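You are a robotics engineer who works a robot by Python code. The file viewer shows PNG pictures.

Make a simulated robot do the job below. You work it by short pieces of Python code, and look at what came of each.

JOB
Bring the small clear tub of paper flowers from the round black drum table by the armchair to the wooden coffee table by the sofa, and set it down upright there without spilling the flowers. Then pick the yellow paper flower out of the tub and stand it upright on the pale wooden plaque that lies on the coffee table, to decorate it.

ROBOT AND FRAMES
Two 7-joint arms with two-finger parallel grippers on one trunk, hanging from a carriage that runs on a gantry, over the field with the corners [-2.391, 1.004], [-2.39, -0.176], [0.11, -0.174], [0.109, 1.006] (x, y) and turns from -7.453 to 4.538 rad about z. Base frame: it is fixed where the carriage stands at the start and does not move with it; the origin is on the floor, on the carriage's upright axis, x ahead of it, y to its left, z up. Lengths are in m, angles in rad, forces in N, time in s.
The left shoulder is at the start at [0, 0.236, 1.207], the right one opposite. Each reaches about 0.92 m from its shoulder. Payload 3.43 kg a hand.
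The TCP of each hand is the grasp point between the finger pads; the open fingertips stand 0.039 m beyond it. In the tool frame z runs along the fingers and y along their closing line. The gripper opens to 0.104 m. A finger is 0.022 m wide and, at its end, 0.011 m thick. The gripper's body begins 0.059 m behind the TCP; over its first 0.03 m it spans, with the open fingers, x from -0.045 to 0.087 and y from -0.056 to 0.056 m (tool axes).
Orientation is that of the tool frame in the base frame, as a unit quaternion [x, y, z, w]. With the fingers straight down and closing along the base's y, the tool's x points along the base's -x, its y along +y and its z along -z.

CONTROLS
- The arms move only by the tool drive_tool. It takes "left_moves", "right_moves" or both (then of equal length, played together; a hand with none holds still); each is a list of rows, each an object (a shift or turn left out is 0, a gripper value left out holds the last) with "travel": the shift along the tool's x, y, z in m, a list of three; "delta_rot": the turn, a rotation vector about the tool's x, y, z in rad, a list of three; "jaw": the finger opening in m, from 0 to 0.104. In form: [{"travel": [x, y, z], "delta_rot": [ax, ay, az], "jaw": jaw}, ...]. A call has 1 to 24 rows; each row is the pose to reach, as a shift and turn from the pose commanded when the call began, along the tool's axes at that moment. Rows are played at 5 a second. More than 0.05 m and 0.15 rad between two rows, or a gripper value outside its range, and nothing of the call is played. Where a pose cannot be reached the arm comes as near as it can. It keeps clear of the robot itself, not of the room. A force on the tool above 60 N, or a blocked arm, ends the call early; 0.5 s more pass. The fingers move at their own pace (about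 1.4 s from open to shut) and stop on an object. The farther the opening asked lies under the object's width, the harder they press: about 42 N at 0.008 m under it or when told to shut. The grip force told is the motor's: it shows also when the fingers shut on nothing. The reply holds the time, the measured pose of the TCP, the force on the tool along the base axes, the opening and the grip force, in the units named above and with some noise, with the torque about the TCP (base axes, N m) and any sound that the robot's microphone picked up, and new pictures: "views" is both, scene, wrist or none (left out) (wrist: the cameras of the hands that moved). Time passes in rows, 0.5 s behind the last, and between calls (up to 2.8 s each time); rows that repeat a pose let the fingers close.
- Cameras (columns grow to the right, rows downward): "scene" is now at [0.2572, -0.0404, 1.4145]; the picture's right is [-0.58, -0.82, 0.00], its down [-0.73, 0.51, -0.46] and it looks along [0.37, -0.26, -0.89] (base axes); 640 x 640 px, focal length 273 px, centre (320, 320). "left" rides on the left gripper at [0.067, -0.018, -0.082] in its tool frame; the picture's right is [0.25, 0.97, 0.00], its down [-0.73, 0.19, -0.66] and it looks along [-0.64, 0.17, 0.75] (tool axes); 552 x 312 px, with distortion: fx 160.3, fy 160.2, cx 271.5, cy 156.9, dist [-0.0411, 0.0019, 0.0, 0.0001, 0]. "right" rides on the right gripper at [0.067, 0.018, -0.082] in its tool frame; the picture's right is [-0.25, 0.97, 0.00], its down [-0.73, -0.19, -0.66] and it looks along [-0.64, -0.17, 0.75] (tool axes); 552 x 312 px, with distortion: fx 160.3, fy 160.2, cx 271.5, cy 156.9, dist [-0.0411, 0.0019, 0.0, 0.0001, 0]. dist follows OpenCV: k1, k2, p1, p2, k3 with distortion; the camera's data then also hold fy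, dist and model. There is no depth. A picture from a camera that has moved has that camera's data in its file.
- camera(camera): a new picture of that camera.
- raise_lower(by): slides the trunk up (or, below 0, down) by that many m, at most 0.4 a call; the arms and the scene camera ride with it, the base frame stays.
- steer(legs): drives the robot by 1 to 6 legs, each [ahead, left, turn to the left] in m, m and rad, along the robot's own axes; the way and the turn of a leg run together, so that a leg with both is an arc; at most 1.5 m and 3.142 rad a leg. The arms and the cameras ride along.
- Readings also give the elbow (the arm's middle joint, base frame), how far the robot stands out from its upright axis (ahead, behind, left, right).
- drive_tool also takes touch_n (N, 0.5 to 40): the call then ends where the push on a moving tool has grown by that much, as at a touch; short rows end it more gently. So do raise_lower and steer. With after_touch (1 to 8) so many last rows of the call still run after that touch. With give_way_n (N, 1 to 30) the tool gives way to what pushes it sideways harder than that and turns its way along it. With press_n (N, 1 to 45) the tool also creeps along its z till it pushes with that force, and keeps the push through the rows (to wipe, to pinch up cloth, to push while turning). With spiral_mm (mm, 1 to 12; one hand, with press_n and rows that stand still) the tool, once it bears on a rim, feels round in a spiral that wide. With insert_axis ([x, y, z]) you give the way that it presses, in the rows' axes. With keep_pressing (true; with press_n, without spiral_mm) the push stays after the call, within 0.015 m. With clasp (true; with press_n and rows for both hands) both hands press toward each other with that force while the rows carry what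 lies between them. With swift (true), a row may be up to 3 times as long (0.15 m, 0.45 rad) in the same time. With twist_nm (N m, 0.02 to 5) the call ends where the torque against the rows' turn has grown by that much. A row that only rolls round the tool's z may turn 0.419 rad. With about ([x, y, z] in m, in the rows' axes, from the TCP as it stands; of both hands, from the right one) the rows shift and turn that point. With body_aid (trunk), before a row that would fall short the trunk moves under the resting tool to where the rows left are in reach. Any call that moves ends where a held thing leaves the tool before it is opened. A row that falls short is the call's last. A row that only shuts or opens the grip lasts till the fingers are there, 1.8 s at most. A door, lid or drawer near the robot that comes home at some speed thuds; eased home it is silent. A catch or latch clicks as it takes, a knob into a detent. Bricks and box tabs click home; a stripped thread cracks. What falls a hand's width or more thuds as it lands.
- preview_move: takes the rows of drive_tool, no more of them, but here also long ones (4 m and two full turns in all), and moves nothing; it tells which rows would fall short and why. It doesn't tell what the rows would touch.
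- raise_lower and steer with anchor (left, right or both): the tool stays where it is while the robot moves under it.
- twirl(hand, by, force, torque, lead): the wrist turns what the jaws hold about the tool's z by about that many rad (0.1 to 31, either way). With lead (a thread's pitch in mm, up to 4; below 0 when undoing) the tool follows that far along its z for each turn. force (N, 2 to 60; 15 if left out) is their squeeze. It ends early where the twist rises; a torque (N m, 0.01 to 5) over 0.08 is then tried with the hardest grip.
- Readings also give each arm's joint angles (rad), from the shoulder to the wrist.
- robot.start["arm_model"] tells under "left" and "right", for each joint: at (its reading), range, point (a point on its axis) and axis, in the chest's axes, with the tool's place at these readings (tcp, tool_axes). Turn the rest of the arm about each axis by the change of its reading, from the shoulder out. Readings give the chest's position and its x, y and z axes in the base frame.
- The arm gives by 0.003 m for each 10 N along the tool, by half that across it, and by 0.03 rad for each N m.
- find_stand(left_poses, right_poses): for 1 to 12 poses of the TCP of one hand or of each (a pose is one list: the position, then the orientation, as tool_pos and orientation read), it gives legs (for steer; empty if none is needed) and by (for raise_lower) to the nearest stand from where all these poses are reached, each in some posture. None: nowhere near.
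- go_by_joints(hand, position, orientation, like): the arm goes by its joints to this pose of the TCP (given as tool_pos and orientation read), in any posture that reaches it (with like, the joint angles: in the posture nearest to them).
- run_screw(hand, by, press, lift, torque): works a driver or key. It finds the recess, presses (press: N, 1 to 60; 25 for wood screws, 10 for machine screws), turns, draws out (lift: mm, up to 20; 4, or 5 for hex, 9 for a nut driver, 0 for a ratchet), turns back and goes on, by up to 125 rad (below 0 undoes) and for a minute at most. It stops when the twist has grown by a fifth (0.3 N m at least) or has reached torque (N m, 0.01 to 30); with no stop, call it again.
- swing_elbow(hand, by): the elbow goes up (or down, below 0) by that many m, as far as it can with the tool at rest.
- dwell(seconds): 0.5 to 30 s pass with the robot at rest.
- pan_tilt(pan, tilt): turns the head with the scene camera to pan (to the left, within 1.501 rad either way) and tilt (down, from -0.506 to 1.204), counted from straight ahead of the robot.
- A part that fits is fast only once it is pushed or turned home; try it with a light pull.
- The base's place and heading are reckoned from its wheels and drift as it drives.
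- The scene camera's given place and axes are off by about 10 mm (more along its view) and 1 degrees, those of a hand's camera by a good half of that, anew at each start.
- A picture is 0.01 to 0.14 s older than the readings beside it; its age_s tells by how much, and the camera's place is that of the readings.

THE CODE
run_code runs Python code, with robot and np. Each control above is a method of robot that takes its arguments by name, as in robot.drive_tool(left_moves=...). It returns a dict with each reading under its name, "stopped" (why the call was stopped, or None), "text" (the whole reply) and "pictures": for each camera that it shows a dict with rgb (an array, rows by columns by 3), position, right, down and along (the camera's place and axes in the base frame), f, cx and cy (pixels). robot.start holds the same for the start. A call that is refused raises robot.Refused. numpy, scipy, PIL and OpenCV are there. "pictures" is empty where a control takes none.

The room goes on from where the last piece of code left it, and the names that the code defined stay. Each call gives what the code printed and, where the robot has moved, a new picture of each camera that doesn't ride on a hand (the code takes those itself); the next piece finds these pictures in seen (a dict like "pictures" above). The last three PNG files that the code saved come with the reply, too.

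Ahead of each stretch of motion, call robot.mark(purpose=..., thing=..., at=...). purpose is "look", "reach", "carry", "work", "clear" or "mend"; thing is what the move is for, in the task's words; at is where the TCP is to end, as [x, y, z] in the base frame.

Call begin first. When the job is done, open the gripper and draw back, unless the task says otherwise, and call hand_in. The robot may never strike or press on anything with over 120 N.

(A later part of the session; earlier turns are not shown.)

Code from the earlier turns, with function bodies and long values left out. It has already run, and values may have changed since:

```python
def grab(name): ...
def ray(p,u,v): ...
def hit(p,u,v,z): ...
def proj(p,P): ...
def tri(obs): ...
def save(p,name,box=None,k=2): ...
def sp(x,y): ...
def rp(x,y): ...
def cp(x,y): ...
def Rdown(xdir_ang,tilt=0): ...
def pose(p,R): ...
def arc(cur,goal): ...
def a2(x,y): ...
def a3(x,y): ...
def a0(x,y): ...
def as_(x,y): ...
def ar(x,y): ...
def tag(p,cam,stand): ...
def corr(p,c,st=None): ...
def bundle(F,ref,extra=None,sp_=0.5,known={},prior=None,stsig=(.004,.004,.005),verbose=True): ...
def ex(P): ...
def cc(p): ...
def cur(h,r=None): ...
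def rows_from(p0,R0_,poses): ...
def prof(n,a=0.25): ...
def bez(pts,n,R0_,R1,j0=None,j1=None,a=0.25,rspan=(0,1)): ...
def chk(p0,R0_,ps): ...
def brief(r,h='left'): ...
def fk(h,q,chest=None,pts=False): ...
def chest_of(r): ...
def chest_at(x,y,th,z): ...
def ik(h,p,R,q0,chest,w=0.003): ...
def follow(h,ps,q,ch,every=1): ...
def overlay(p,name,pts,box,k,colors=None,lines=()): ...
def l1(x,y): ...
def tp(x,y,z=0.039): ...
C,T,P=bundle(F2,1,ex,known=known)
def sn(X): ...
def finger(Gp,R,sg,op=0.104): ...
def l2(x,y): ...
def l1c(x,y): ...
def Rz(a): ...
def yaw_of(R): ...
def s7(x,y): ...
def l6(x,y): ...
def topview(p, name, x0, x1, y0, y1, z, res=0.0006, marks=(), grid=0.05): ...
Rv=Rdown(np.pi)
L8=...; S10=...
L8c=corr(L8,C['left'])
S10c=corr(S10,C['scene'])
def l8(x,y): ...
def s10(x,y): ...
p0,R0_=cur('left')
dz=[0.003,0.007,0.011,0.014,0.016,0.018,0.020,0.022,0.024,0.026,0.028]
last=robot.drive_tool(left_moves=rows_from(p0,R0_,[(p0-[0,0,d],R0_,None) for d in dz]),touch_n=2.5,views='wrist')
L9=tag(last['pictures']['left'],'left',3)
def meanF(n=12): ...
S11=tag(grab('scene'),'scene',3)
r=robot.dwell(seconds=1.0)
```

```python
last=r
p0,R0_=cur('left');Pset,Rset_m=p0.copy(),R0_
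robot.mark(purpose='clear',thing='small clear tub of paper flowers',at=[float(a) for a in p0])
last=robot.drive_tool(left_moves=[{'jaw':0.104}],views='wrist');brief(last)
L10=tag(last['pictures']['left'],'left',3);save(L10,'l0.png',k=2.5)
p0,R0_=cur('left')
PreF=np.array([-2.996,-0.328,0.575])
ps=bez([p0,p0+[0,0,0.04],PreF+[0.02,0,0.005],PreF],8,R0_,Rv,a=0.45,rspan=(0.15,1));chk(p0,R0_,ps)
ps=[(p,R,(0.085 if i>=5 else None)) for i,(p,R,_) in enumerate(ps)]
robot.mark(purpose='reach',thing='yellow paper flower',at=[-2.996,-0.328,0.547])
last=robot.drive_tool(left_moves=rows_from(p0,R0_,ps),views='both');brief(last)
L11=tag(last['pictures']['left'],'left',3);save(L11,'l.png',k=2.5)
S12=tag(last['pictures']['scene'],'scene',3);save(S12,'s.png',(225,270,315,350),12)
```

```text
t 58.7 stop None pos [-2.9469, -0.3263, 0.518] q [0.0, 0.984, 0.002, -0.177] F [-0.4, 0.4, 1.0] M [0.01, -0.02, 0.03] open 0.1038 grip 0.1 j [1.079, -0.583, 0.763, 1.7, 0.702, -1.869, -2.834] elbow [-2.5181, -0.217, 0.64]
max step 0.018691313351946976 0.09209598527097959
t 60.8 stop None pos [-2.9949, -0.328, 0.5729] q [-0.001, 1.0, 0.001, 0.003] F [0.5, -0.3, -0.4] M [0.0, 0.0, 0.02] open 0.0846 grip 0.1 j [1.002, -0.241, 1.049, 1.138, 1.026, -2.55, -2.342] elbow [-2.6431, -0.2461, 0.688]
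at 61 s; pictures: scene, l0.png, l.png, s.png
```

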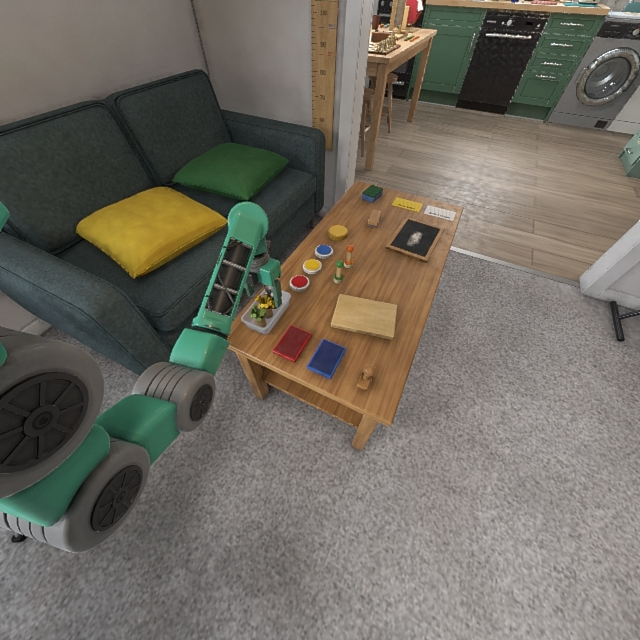

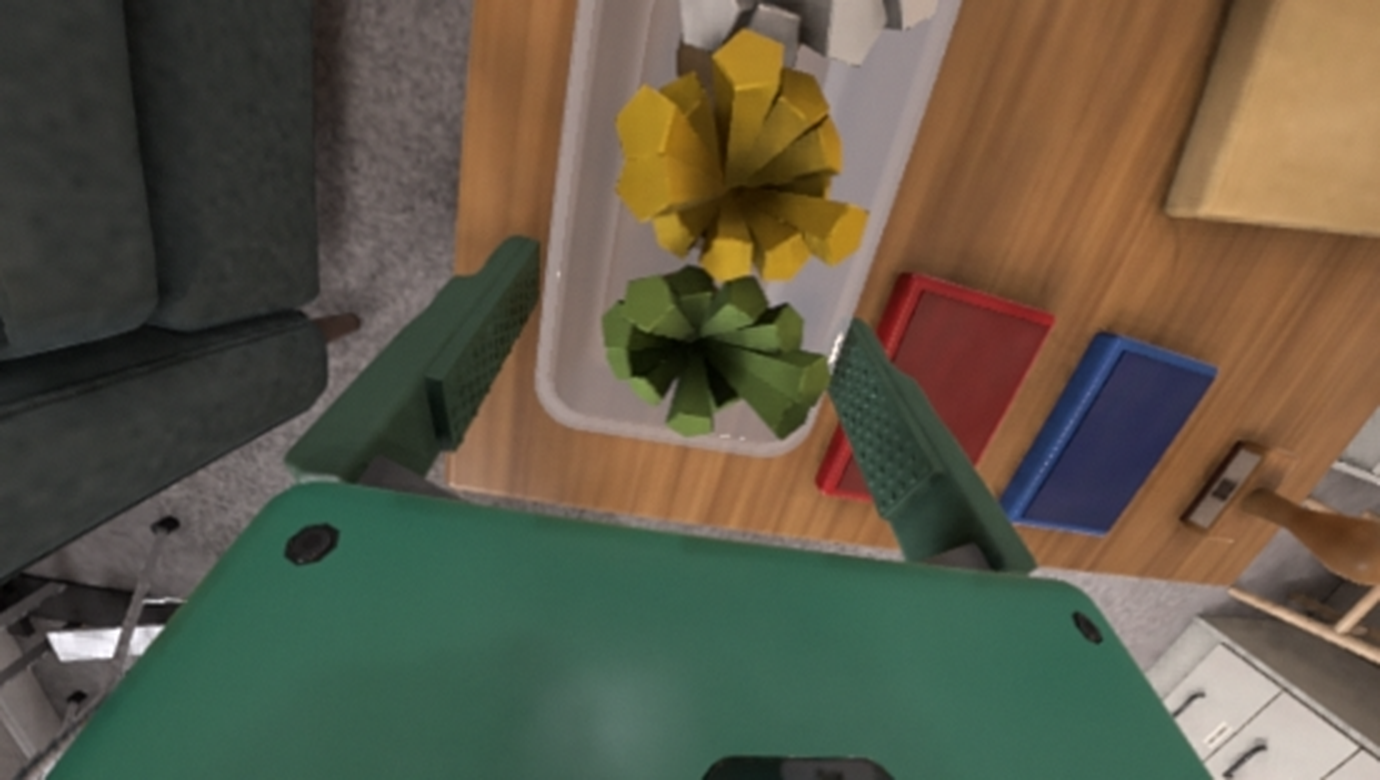

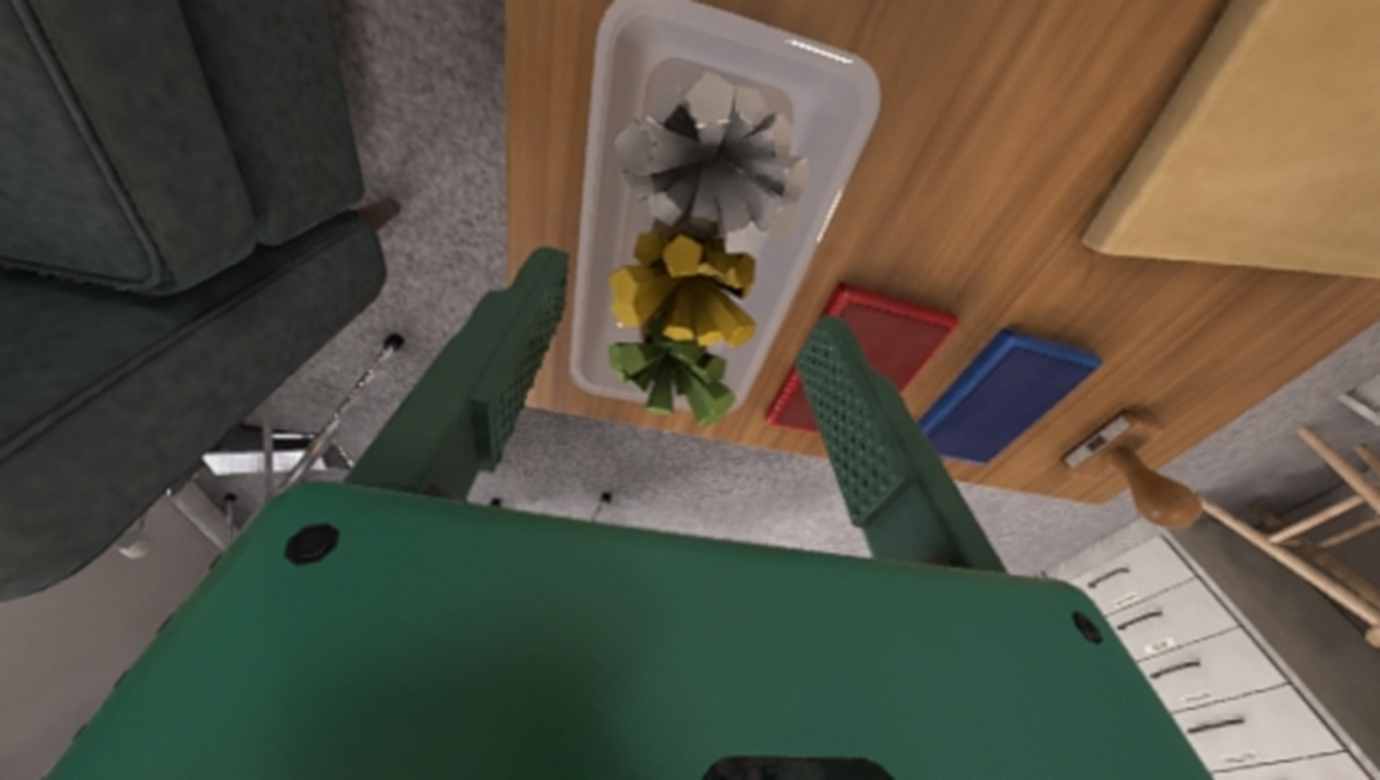

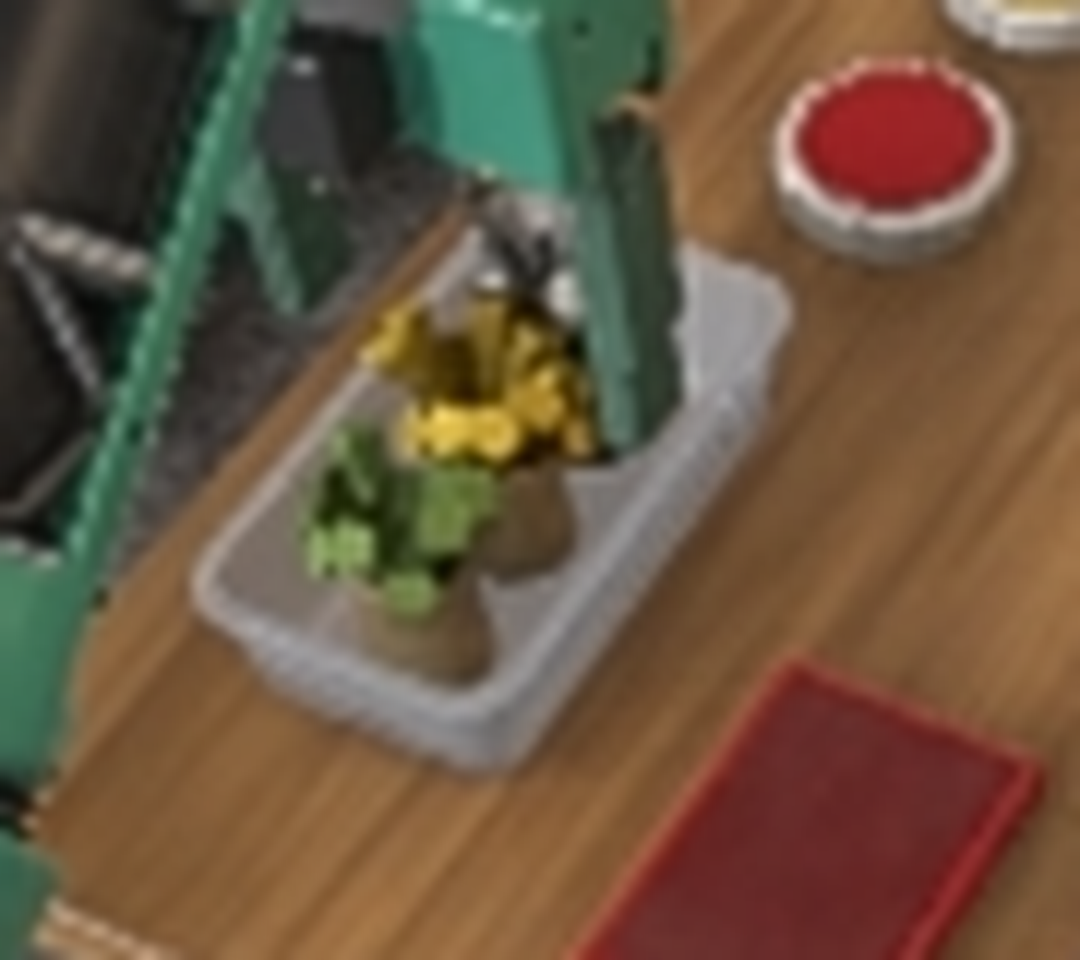

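```python
def avg(name,n=5):
    ps_=[grab(name) for _ in range(n)];p=dict(ps_[-1]);p['rgb']=np.mean([q['rgb'] for q in ps_],0).astype(np.uint8)
    for k in('position','right','down','along'): p[k]=np.mean([q[k] for q in ps_],0)
    return p
L11=tag(avg('left'),'left',3)
def bright(p,g=1.6): q=dict(p);q['rgb']=np.clip(p['rgb']*g,0,255).astype(np.uint8);return q
save(bright(L10,1.4),'a.png',(235,0,365,130),8)
save(bright(L11),'b.png',(230,70,320,160),11)
```

```text
at 61 s; pictures: a.png, b.png
```

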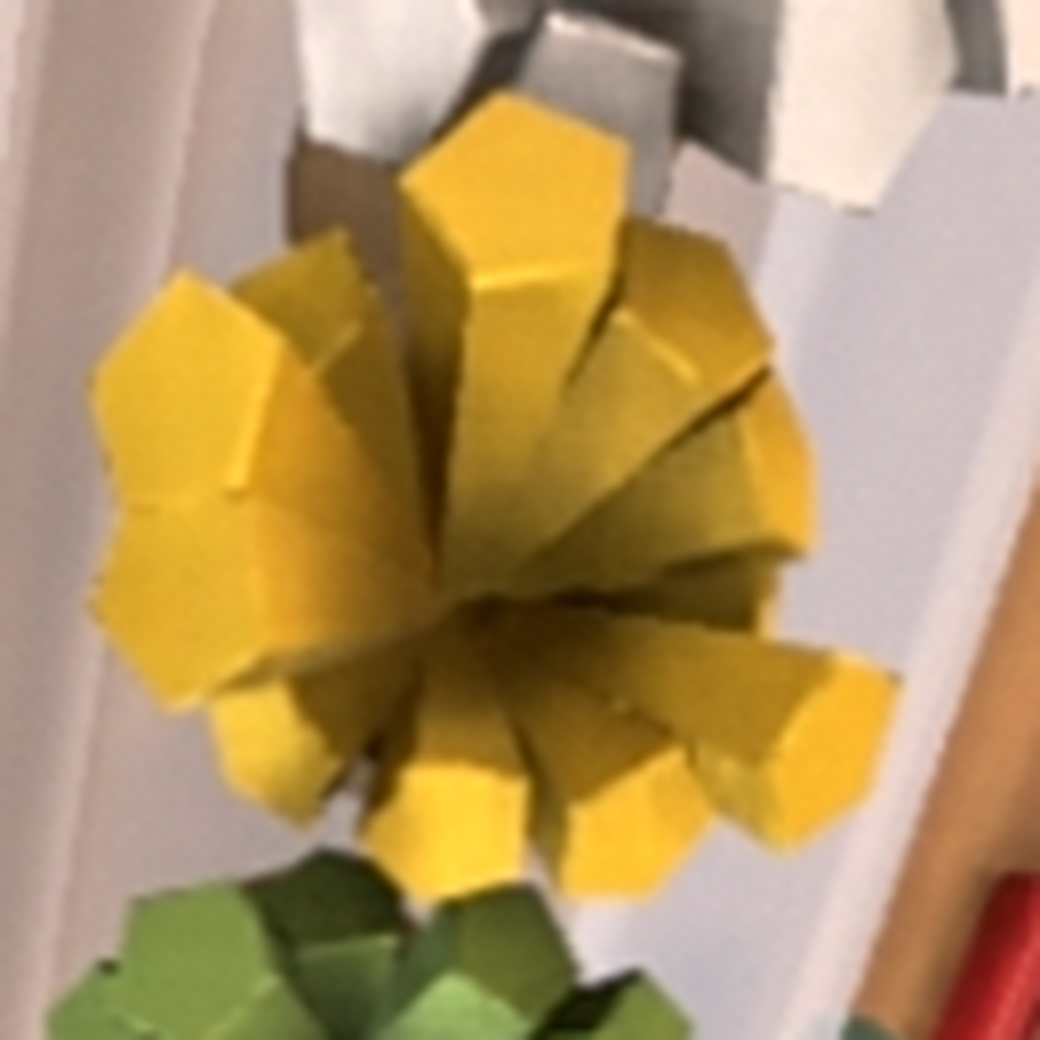

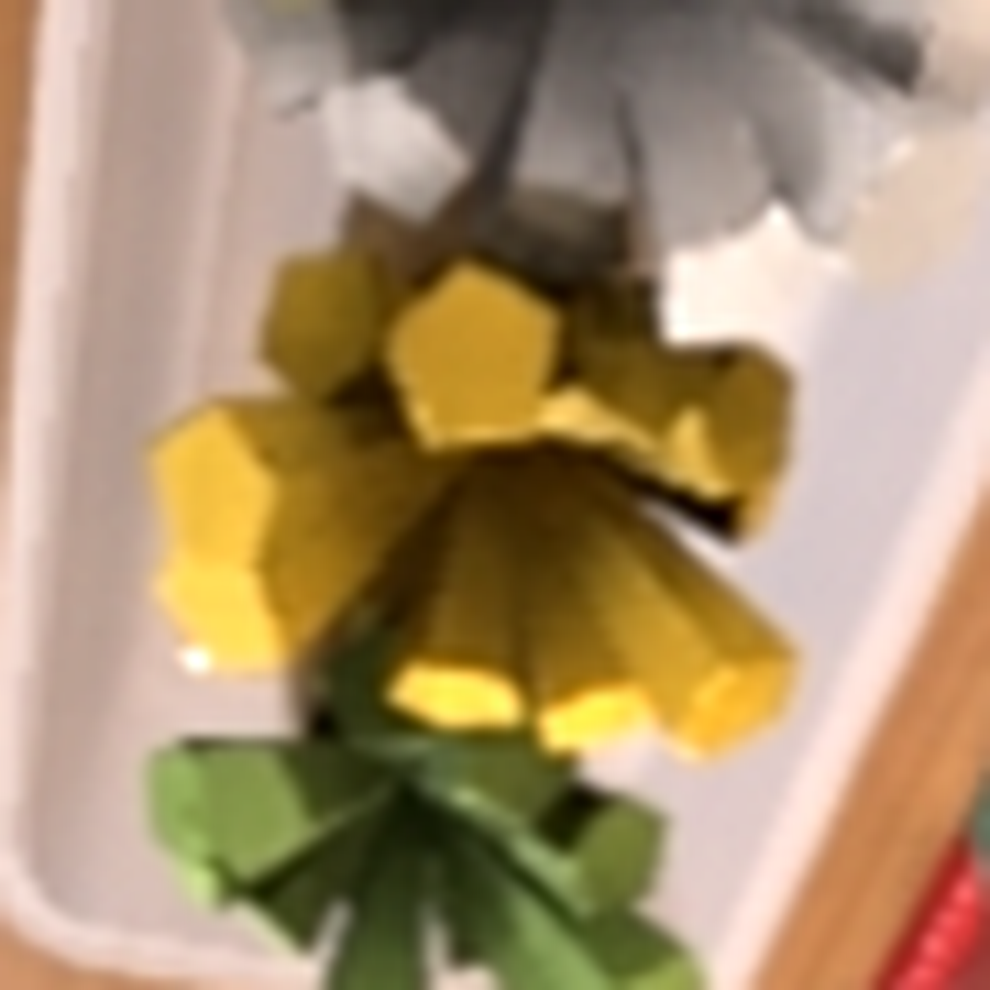

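```python
L10c=corr(L10,C['left']);L11c=corr(L11,C['left']);S12c=corr(S12,C['scene'])
def A(x,y): return (L10c,235+x/8-.5,y/8-.5)
def B(x,y): return (L11c,230+x/11-.5,70+y/11-.5)
pet=dict(top_c=[A(522,192),B(474,360)],top_out=[A(505,90),B(465,260)],
 L1_c=[A(180,390),B(212,490)],L1_out=[A(90,388),B(150,455)],L2_c=[A(180,600),B(222,620)],L2_out=[A(88,605),B(155,590)],
 b1=[A(448,830),B(457,697)],b2=[A(635,830),B(598,715)],R_c=[A(838,748),B(738,700)],R_out=[A(900,683),B(797,660)],R2=[A(780,470),B(745,420)],UL=[A(300,295),B(322,325)],UR=[A(690,295),B(620,350)],cen=[A(485,610),B(520,450)])
for k,o in pet.items():
    X,e=tri(o);print(k,X,e)
def A2(x,y): return (L10c,x/2.5-.5,y/2.5-.5)
def B2(x,y): return (L11c,x/2.5-.5,y/2.5-.5)
def s12(x,y): return (S12c,225+x/12-.5,270+y/12-.5)
print('redFL',tri([A2(912,273),B2(843,284)]),'redFR',tri([A2(1055,317),B2(958,318)]),'redNLb',tri([A2(817,484),B2(766,417)]))
print('plq bot',tri([A2(1166,211),B2(1083,241)]),'plq top',tri([A2(1205,218),B2(1110,255)]))
print('rim C',tri([A2(547,412),B2(577,385)]))
for z in(0.46,0.463): print('base near',hit(*s12(515,582),z),'base right',hit(*s12(578,525),z),'green near',hit(*s12(450,688),z),hit(*s12(497,640),z),hit(*s12(352,620),z))
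```

```text
top_c [-3.0128 -0.336   0.5356] [array([-1. , -0.3]), array([0.6, 0.2])]
top_out [-3.0183 -0.338   0.5325] [array([-1.2, -0.4]), array([0.7, 0.2])]
L1_c [-2.9986 -0.352   0.536 ] [array([-1.4, -0.4]), array([0.8, 0.1])]
L1_out [-2.9983 -0.3571  0.5322] [array([-1.3, -0.3]), array([0.7, 0.1])]
L2_c [-2.9882 -0.3497  0.5366] [array([-1. , -0.3]), array([0.6, 0.1])]
L2_out [-2.9871 -0.3551  0.5324] [array([-1.2, -0.3]), array([0.7, 0.1])]
b1 [-2.9797 -0.3289  0.5268] [array([-0.5, -0.2]), array([0.3, 0.1])]
b2 [-2.9828 -0.3172  0.5298] [array([-0.7, -0.3]), array([0.4, 0.2])]
R_c [-2.9905 -0.308   0.5354] [array([-0.9, -0.4]), array([0.5, 0.3])]
R_out [-2.9951 -0.305   0.5349] [array([-0.3, -0.1]), array([0.2, 0.1])]
R2 [-3.0079 -0.3122  0.522 ] [array([-0.8, -0.3]), array([0.5, 0.3])]
UL [-3.0082 -0.3465  0.5247] [array([-1.2, -0.4]), array([0.7, 0.2])]
UR [-3.0133 -0.3243  0.5288] [array([-2.3, -0.8]), array([1.3, 0.6])]
cen [-2.9959 -0.3273  0.5111] [array([-0.6, -0.2]), array([0.4, 0.1])]
redFL (array([-2.9923, -0.2457,  0.4683]), [array([-0.8, -0.4]), array([0.5, 0.4])]) redFR (array([-2.9918, -0.176 ,  0.4705]), [array([-0.7, -0.4]), array([0.4, 0.4])]) redNLb (array([-2.8952, -0.2486,  0.4695]), [array([0.2, 0.1]), array([-0.1, -0.1])])
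plq bot (array([-3.0447, -0.1396,  0.4643]), [array([0.2, 0.1]), array([-0.2, -0.2])]) plq top (array([-3.0442, -0.1306,  0.4735]), [array([0.6, 0.3]), array([-0.4, -0.4])])
rim C (array([-2.9253, -0.3662,  0.5061]), [array([-1.1, -0. ]), array([ 0.7, -0. ])])
base near [-2.9847 -0.3261  0.46  ] base right [-3.0083 -0.322   0.46  ] green near [-2.9485 -0.3218  0.46  ] [-2.9668 -0.3198  0.46  ] [-2.9548 -0.3565  0.46  ]
base near [-2.9829 -0.3245  0.463 ] base right [-3.0065 -0.3204  0.463 ] green near [-2.9469 -0.3202  0.463 ] [-2.9651 -0.3181  0.463 ] [-2.9532 -0.3547  0.463 ]
at 61 s; pictures: none, as the robot has not moved
```

```python
p0,R0_=cur('left')
GF=np.array([-2.996,-0.3300,0.549])
ps=bez([p0,[GF[0],GF[1],0.562],GF],5,R0_,Rv,a=0.45)
ps=[(p,R,0.068) for p,R,_ in ps]+[(GF,Rv,0.058),(GF,Rv,0.048)]
robot.mark(purpose='reach',thing='yellow paper flower',at=[float(a) for a in GF])
last=robot.drive_tool(left_moves=rows_from(p0,R0_,ps),views='both');brief(last)
L12=tag(avg('left'),'left',3);save(bright(L12,1.3),'l.png',(180,0,380,200),5)
S13=tag(avg('scene'),'scene',3);save(S13,'s.png',(225,270,315,350),12)
```

```text
t 63.3 stop None pos [-2.9966, -0.331, 0.5508] q [-0.001, 1.0, 0.0, 0.0] F [0.2, -0.1, 0.0] M [-0.02, 0.02, 0.02] open 0.0483 grip 0.3 j [1.004, -0.227, 0.969, 1.168, 0.951, -2.456, -2.419] elbow [-2.6381, -0.2466, 0.6728]
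at 63 s; pictures: scene, l.png, s.png
```

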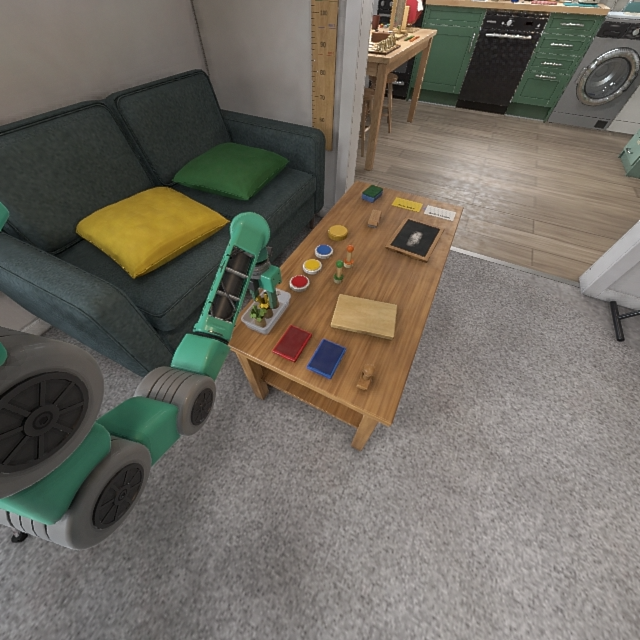

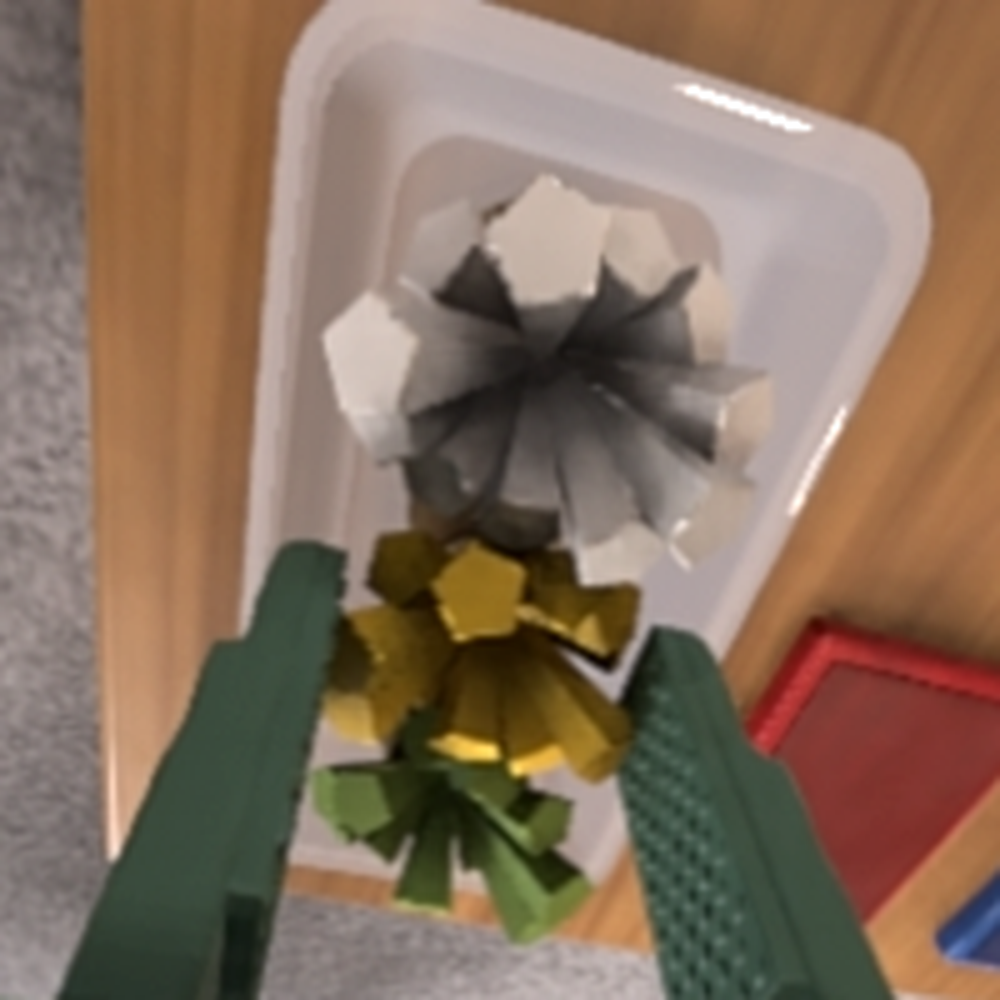

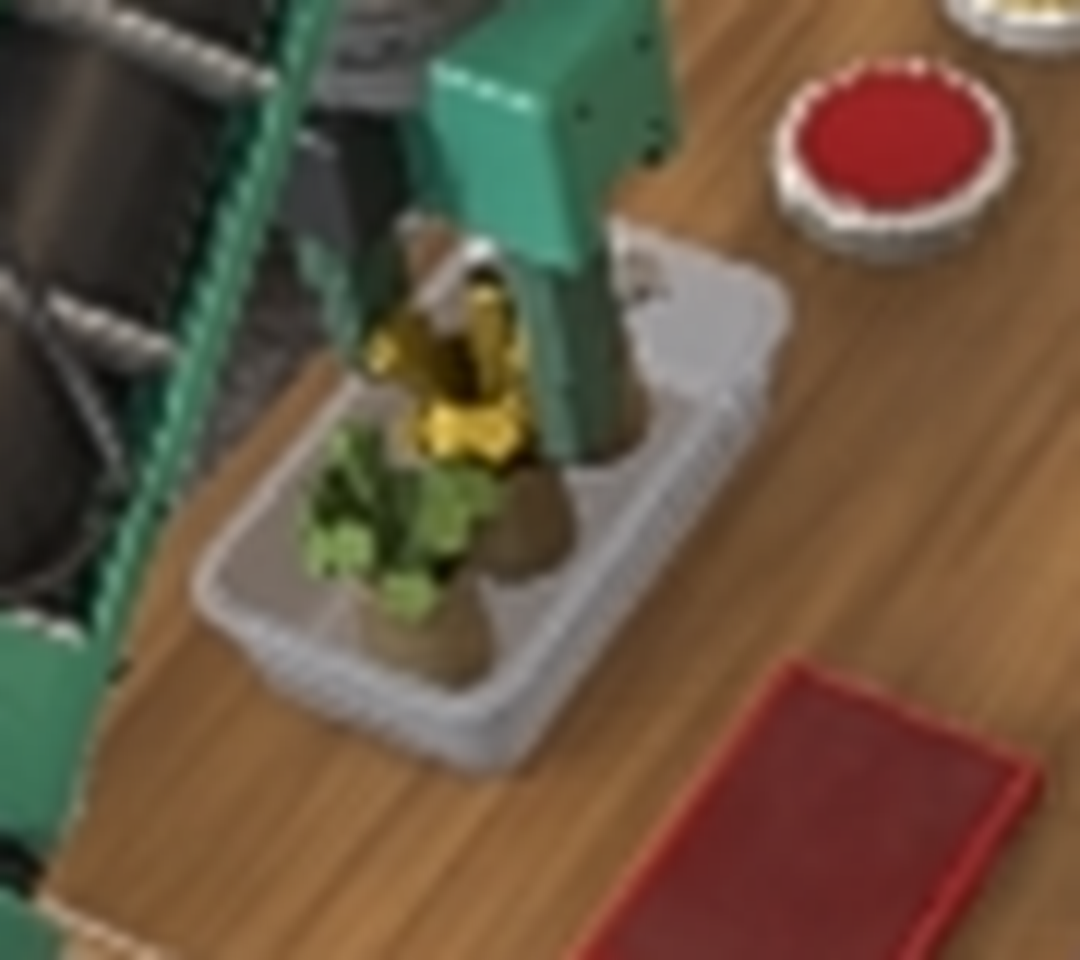

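```python
PET={k:tri(o)[0] for k,o in pet.items()}
overlay(bright(corr(L12,C['left']),1.3),'a.png',list(PET.values()),(230,90,330,180),10)
last=robot.drive_tool(left_moves=[{'jaw':0.043}],views='none');brief(last)
L13=tag(avg('left'),'left',3)
overlay(bright(corr(L13,C['left']),1.3),'b.png',list(PET.values()),(230,90,330,180),10)
S14=tag(avg('scene'),'scene',3);save(S14,'s.png',(225,270,315,350),12)
```

```text
t 64.5 stop None pos [-2.9966, -0.331, 0.5508] q [-0.001, 1.0, 0.0, 0.0] F [0.3, -0.1, -0.8] M [-0.01, -0.02, 0.02] open 0.0425 grip 0.1 j [1.004, -0.227, 0.969, 1.168, 0.951, -2.456, -2.419] elbow [-2.6381, -0.2466, 0.6728]
at 65 s; pictures: scene, a.png, b.png, s.png
```

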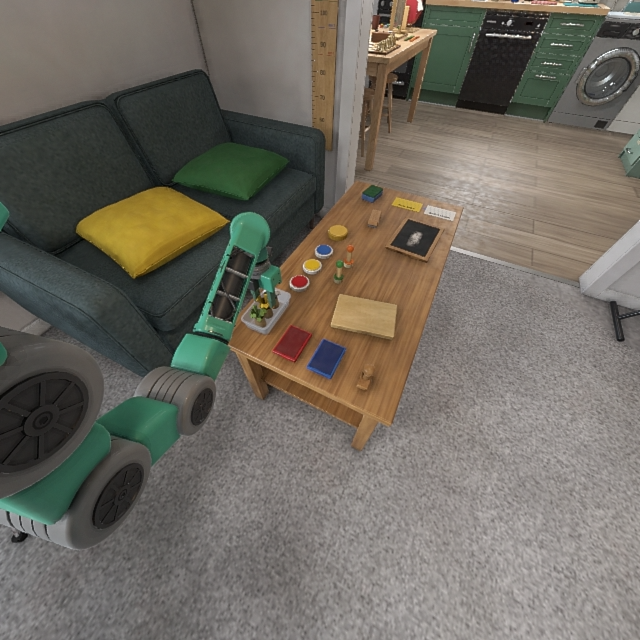

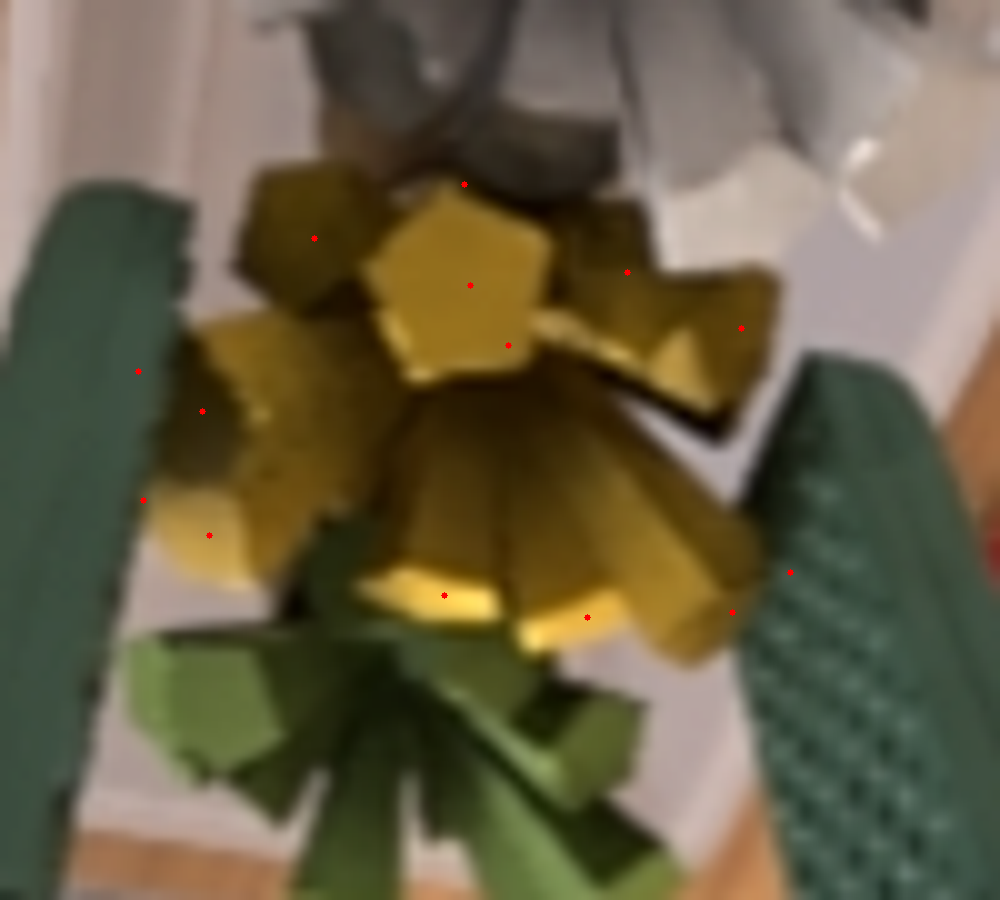

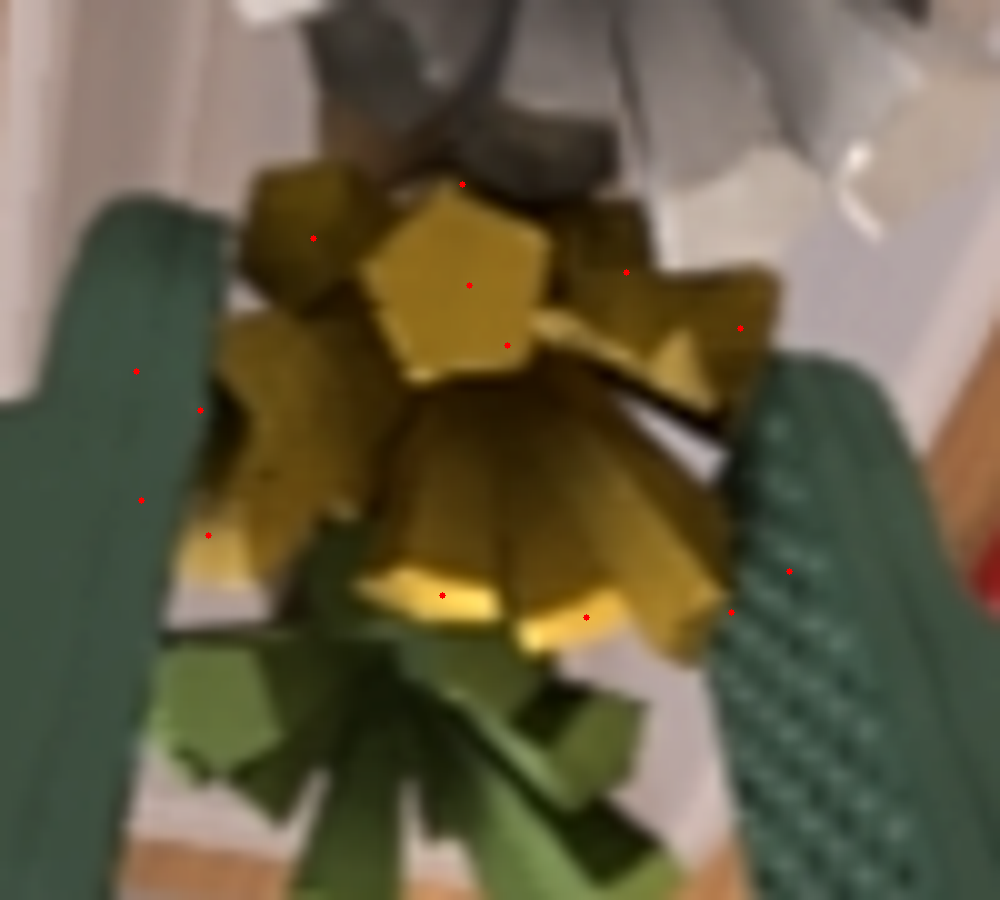

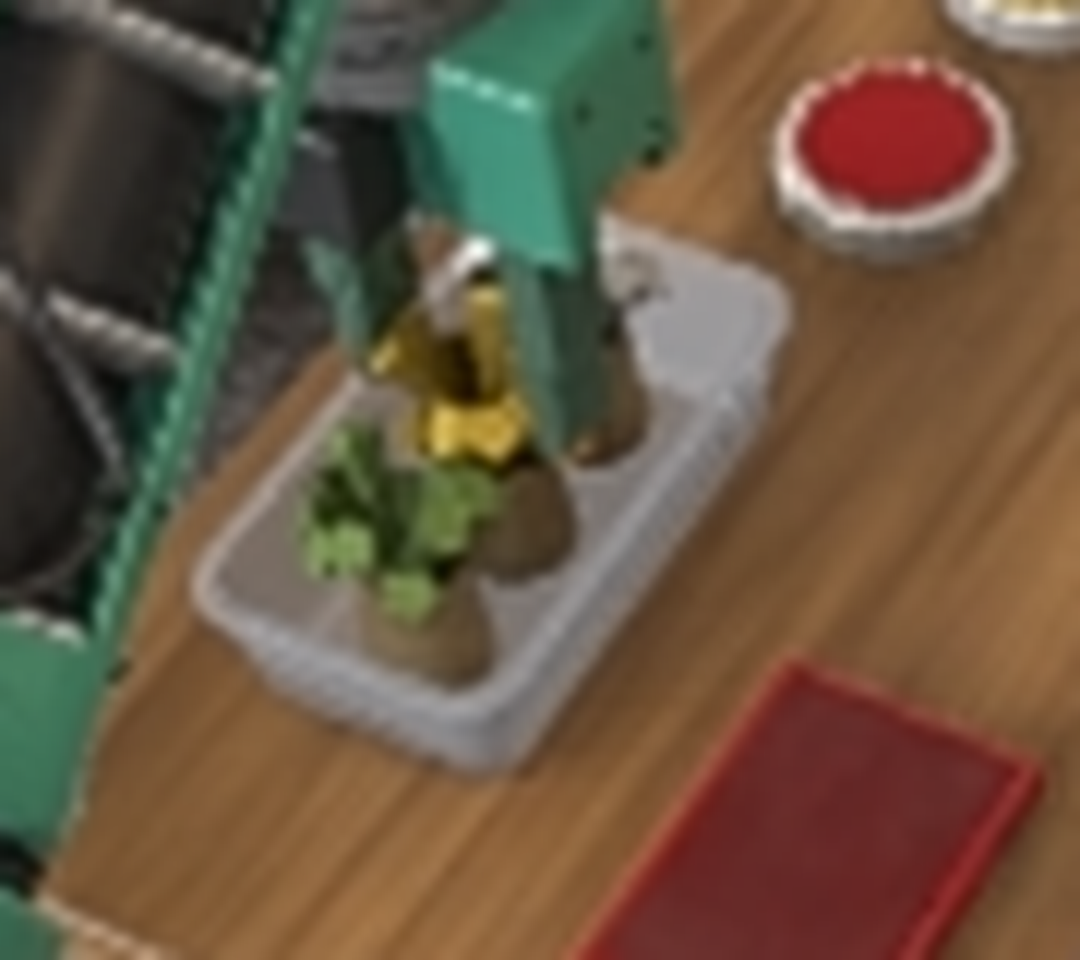

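```python
last=robot.drive_tool(left_moves=[{'jaw':0.034}],views='none');brief(last)
L13=tag(avg('left'),'left',3)
overlay(bright(corr(L13,C['left']),1.3),'b.png',list(PET.values()),(230,90,330,180),10)
S14=tag(avg('scene'),'scene',3);save(S14,'s.png',(225,270,315,350),12)
```

```text
t 65.5 stop None pos [-2.9966, -0.331, 0.5507] q [-0.001, 1.0, 0.0, 0.0] F [0.1, -0.7, 0.6] M [0.05, 0.0, -0.02] open 0.0386 grip 16.2 j [1.004, -0.227, 0.969, 1.168, 0.951, -2.456, -2.419] elbow [-2.6381, -0.2466, 0.6728]
at 66 s; pictures: scene, b.png, s.png
```

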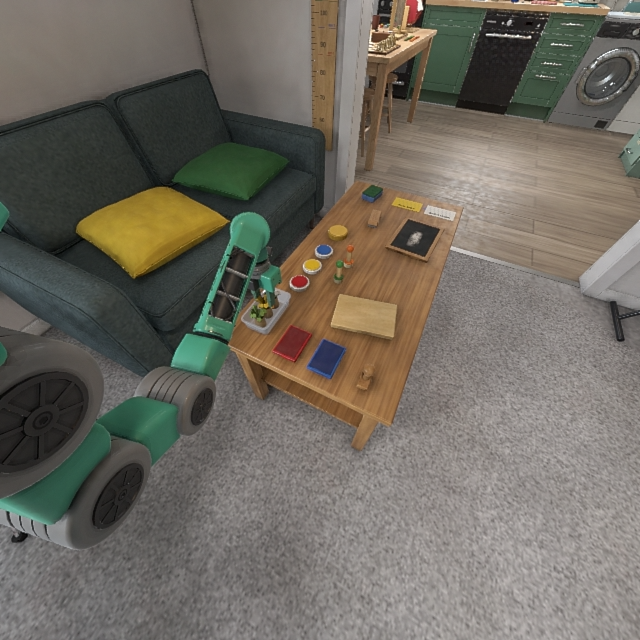

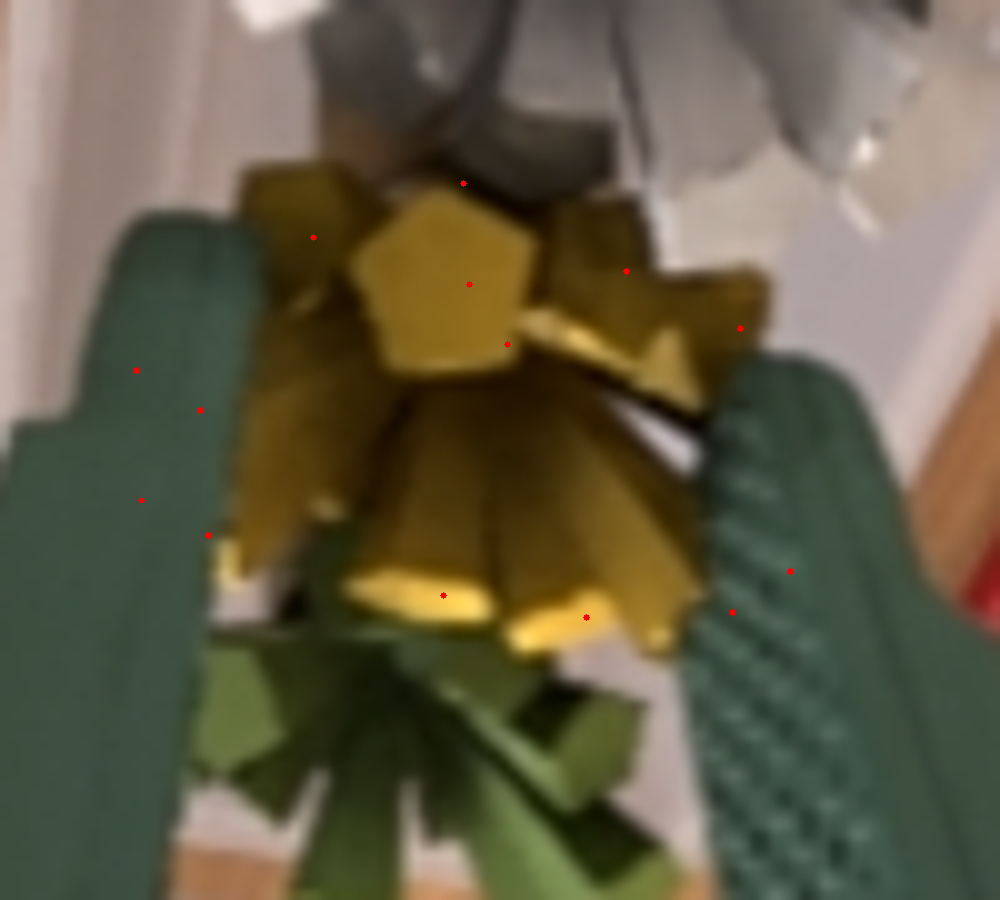

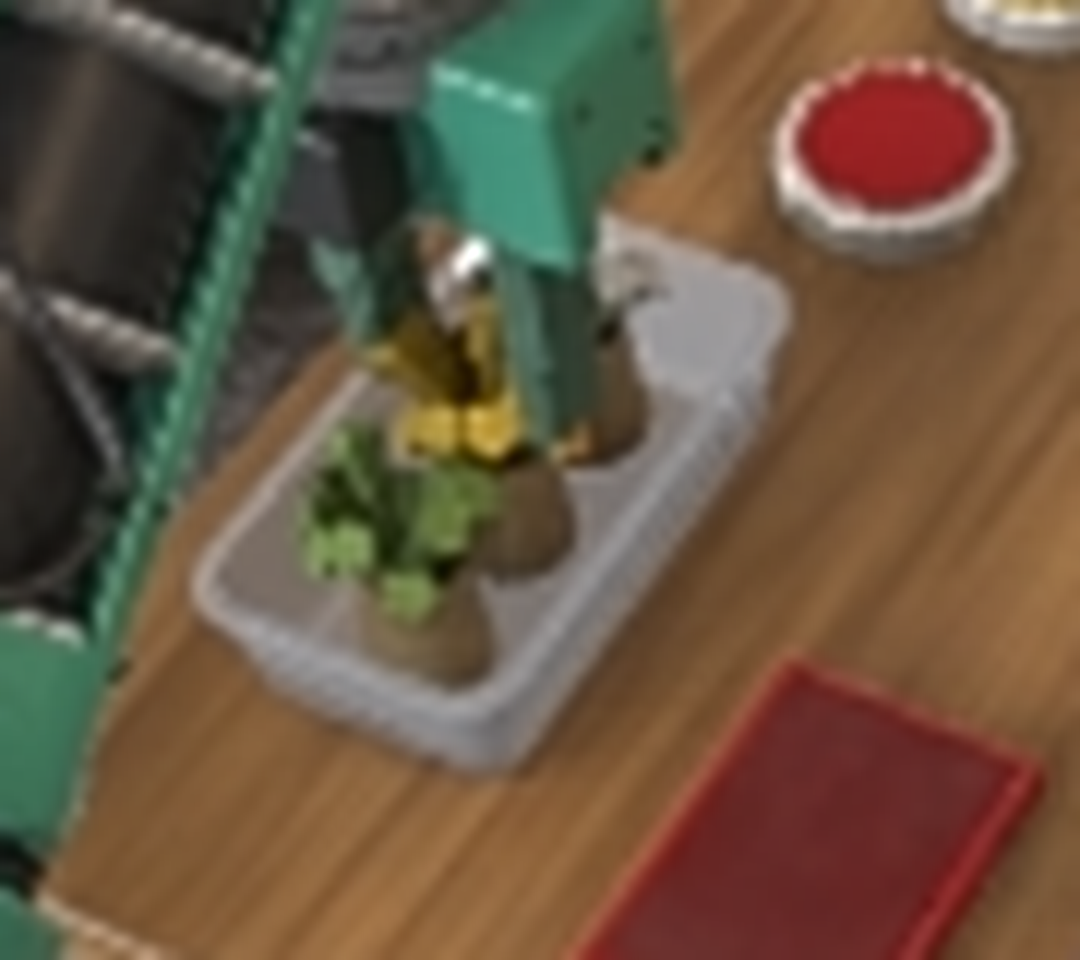

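```python
p0,R0_=cur('left');PgF=p0.copy()
Hov=np.array([-3.128,-0.060,0.583])
up=[0.003,0.010,0.020,0.032,0.045,0.058,0.071,0.084]
ps=[(p0+[0,0,d],R0_,None) for d in up]
a_=ps[-1][0]
pts=np.array([a_,a_+[0,0,0.03],[-3.06,-0.2,0.665],[Hov[0],Hov[1],0.645],Hov])
from scipy.special import comb
t=np.linspace(0,1,400);Bz=sum(comb(4,i)*((1-t)**(4-i)*t**i)[:,None]*pts[i] for i in range(5))
Ls=np.r_[0,np.cumsum(np.linalg.norm(np.diff(Bz,axis=0),axis=1))]
st=np.array([14,18,24,30,34,36,36,34,31,26,20,14,8,3.]);u=np.cumsum(st)/st.sum()*Ls[-1]
ps+=[(np.array([np.interp(x,Ls,Bz[:,i]) for i in range(3)]),R0_,None) for x in u]
chk(p0,R0_,ps);print(np.array([q[0] for q in ps]))
rows=rows_from(p0,R0_,ps)
t=robot.preview_move(left_moves=rows)['text'];print(t)
if 'every row' in t:
    robot.mark(purpose='carry',thing='yellow paper flower',at=[-3.128,-0.060,0.563])
    last=robot.drive_tool(left_moves=rows,views='none');brief(last)
    L14=tag(avg('left'),'left',3);save(L14,'l.png',k=2.5)
    S15=tag(avg('scene'),'scene',3);save(S15,'s.png',(230,230,420,400),6)
```

```text
max step 0.03671111724483815 0.0
[[-2.9966 -0.331   0.5537]
 [-2.9966 -0.331   0.5607]
 [-2.9966 -0.331   0.5707]
 [-2.9966 -0.331   0.5827]
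 [-2.9966 -0.331   0.5957]
 [-2.9966 -0.331   0.6087]
 [-2.9966 -0.331   0.6217]
 [-2.9966 -0.331   0.6347]
 [-3.0004 -0.3232  0.6452]
 [-3.0079 -0.3076  0.6509]
 [-3.0185 -0.2858  0.6545]
 [-3.0318 -0.2583  0.656 ]
 [-3.0469 -0.2271  0.6554]
 [-3.0629 -0.1942  0.6526]
 [-3.0788 -0.1615  0.6475]
 [-3.0936 -0.131   0.6403]
 [-3.1067 -0.1039  0.6307]
 [-3.1171 -0.0825  0.6191]
 [-3.1239 -0.0684  0.6061]
 [-3.1271 -0.0618  0.594 ]
 [-3.1279 -0.0601  0.5861]
 [-3.128  -0.06    0.583 ]]
every row is in reach
t 70.4 stop None pos [-3.1271, -0.0592, 0.5813] q [-0.001, 1.0, 0.0, -0.001] F [0.1, 0.1, -0.4] M [-0.03, 0.01, 0.0] open 0.0386 grip 16.3 j [0.501, 0.421, 0.829, 0.489, 0.75, -2.159, -2.115] elbow [-2.764, -0.1625, 0.7713]
at 70 s; pictures: scene, l.png, s.png
```

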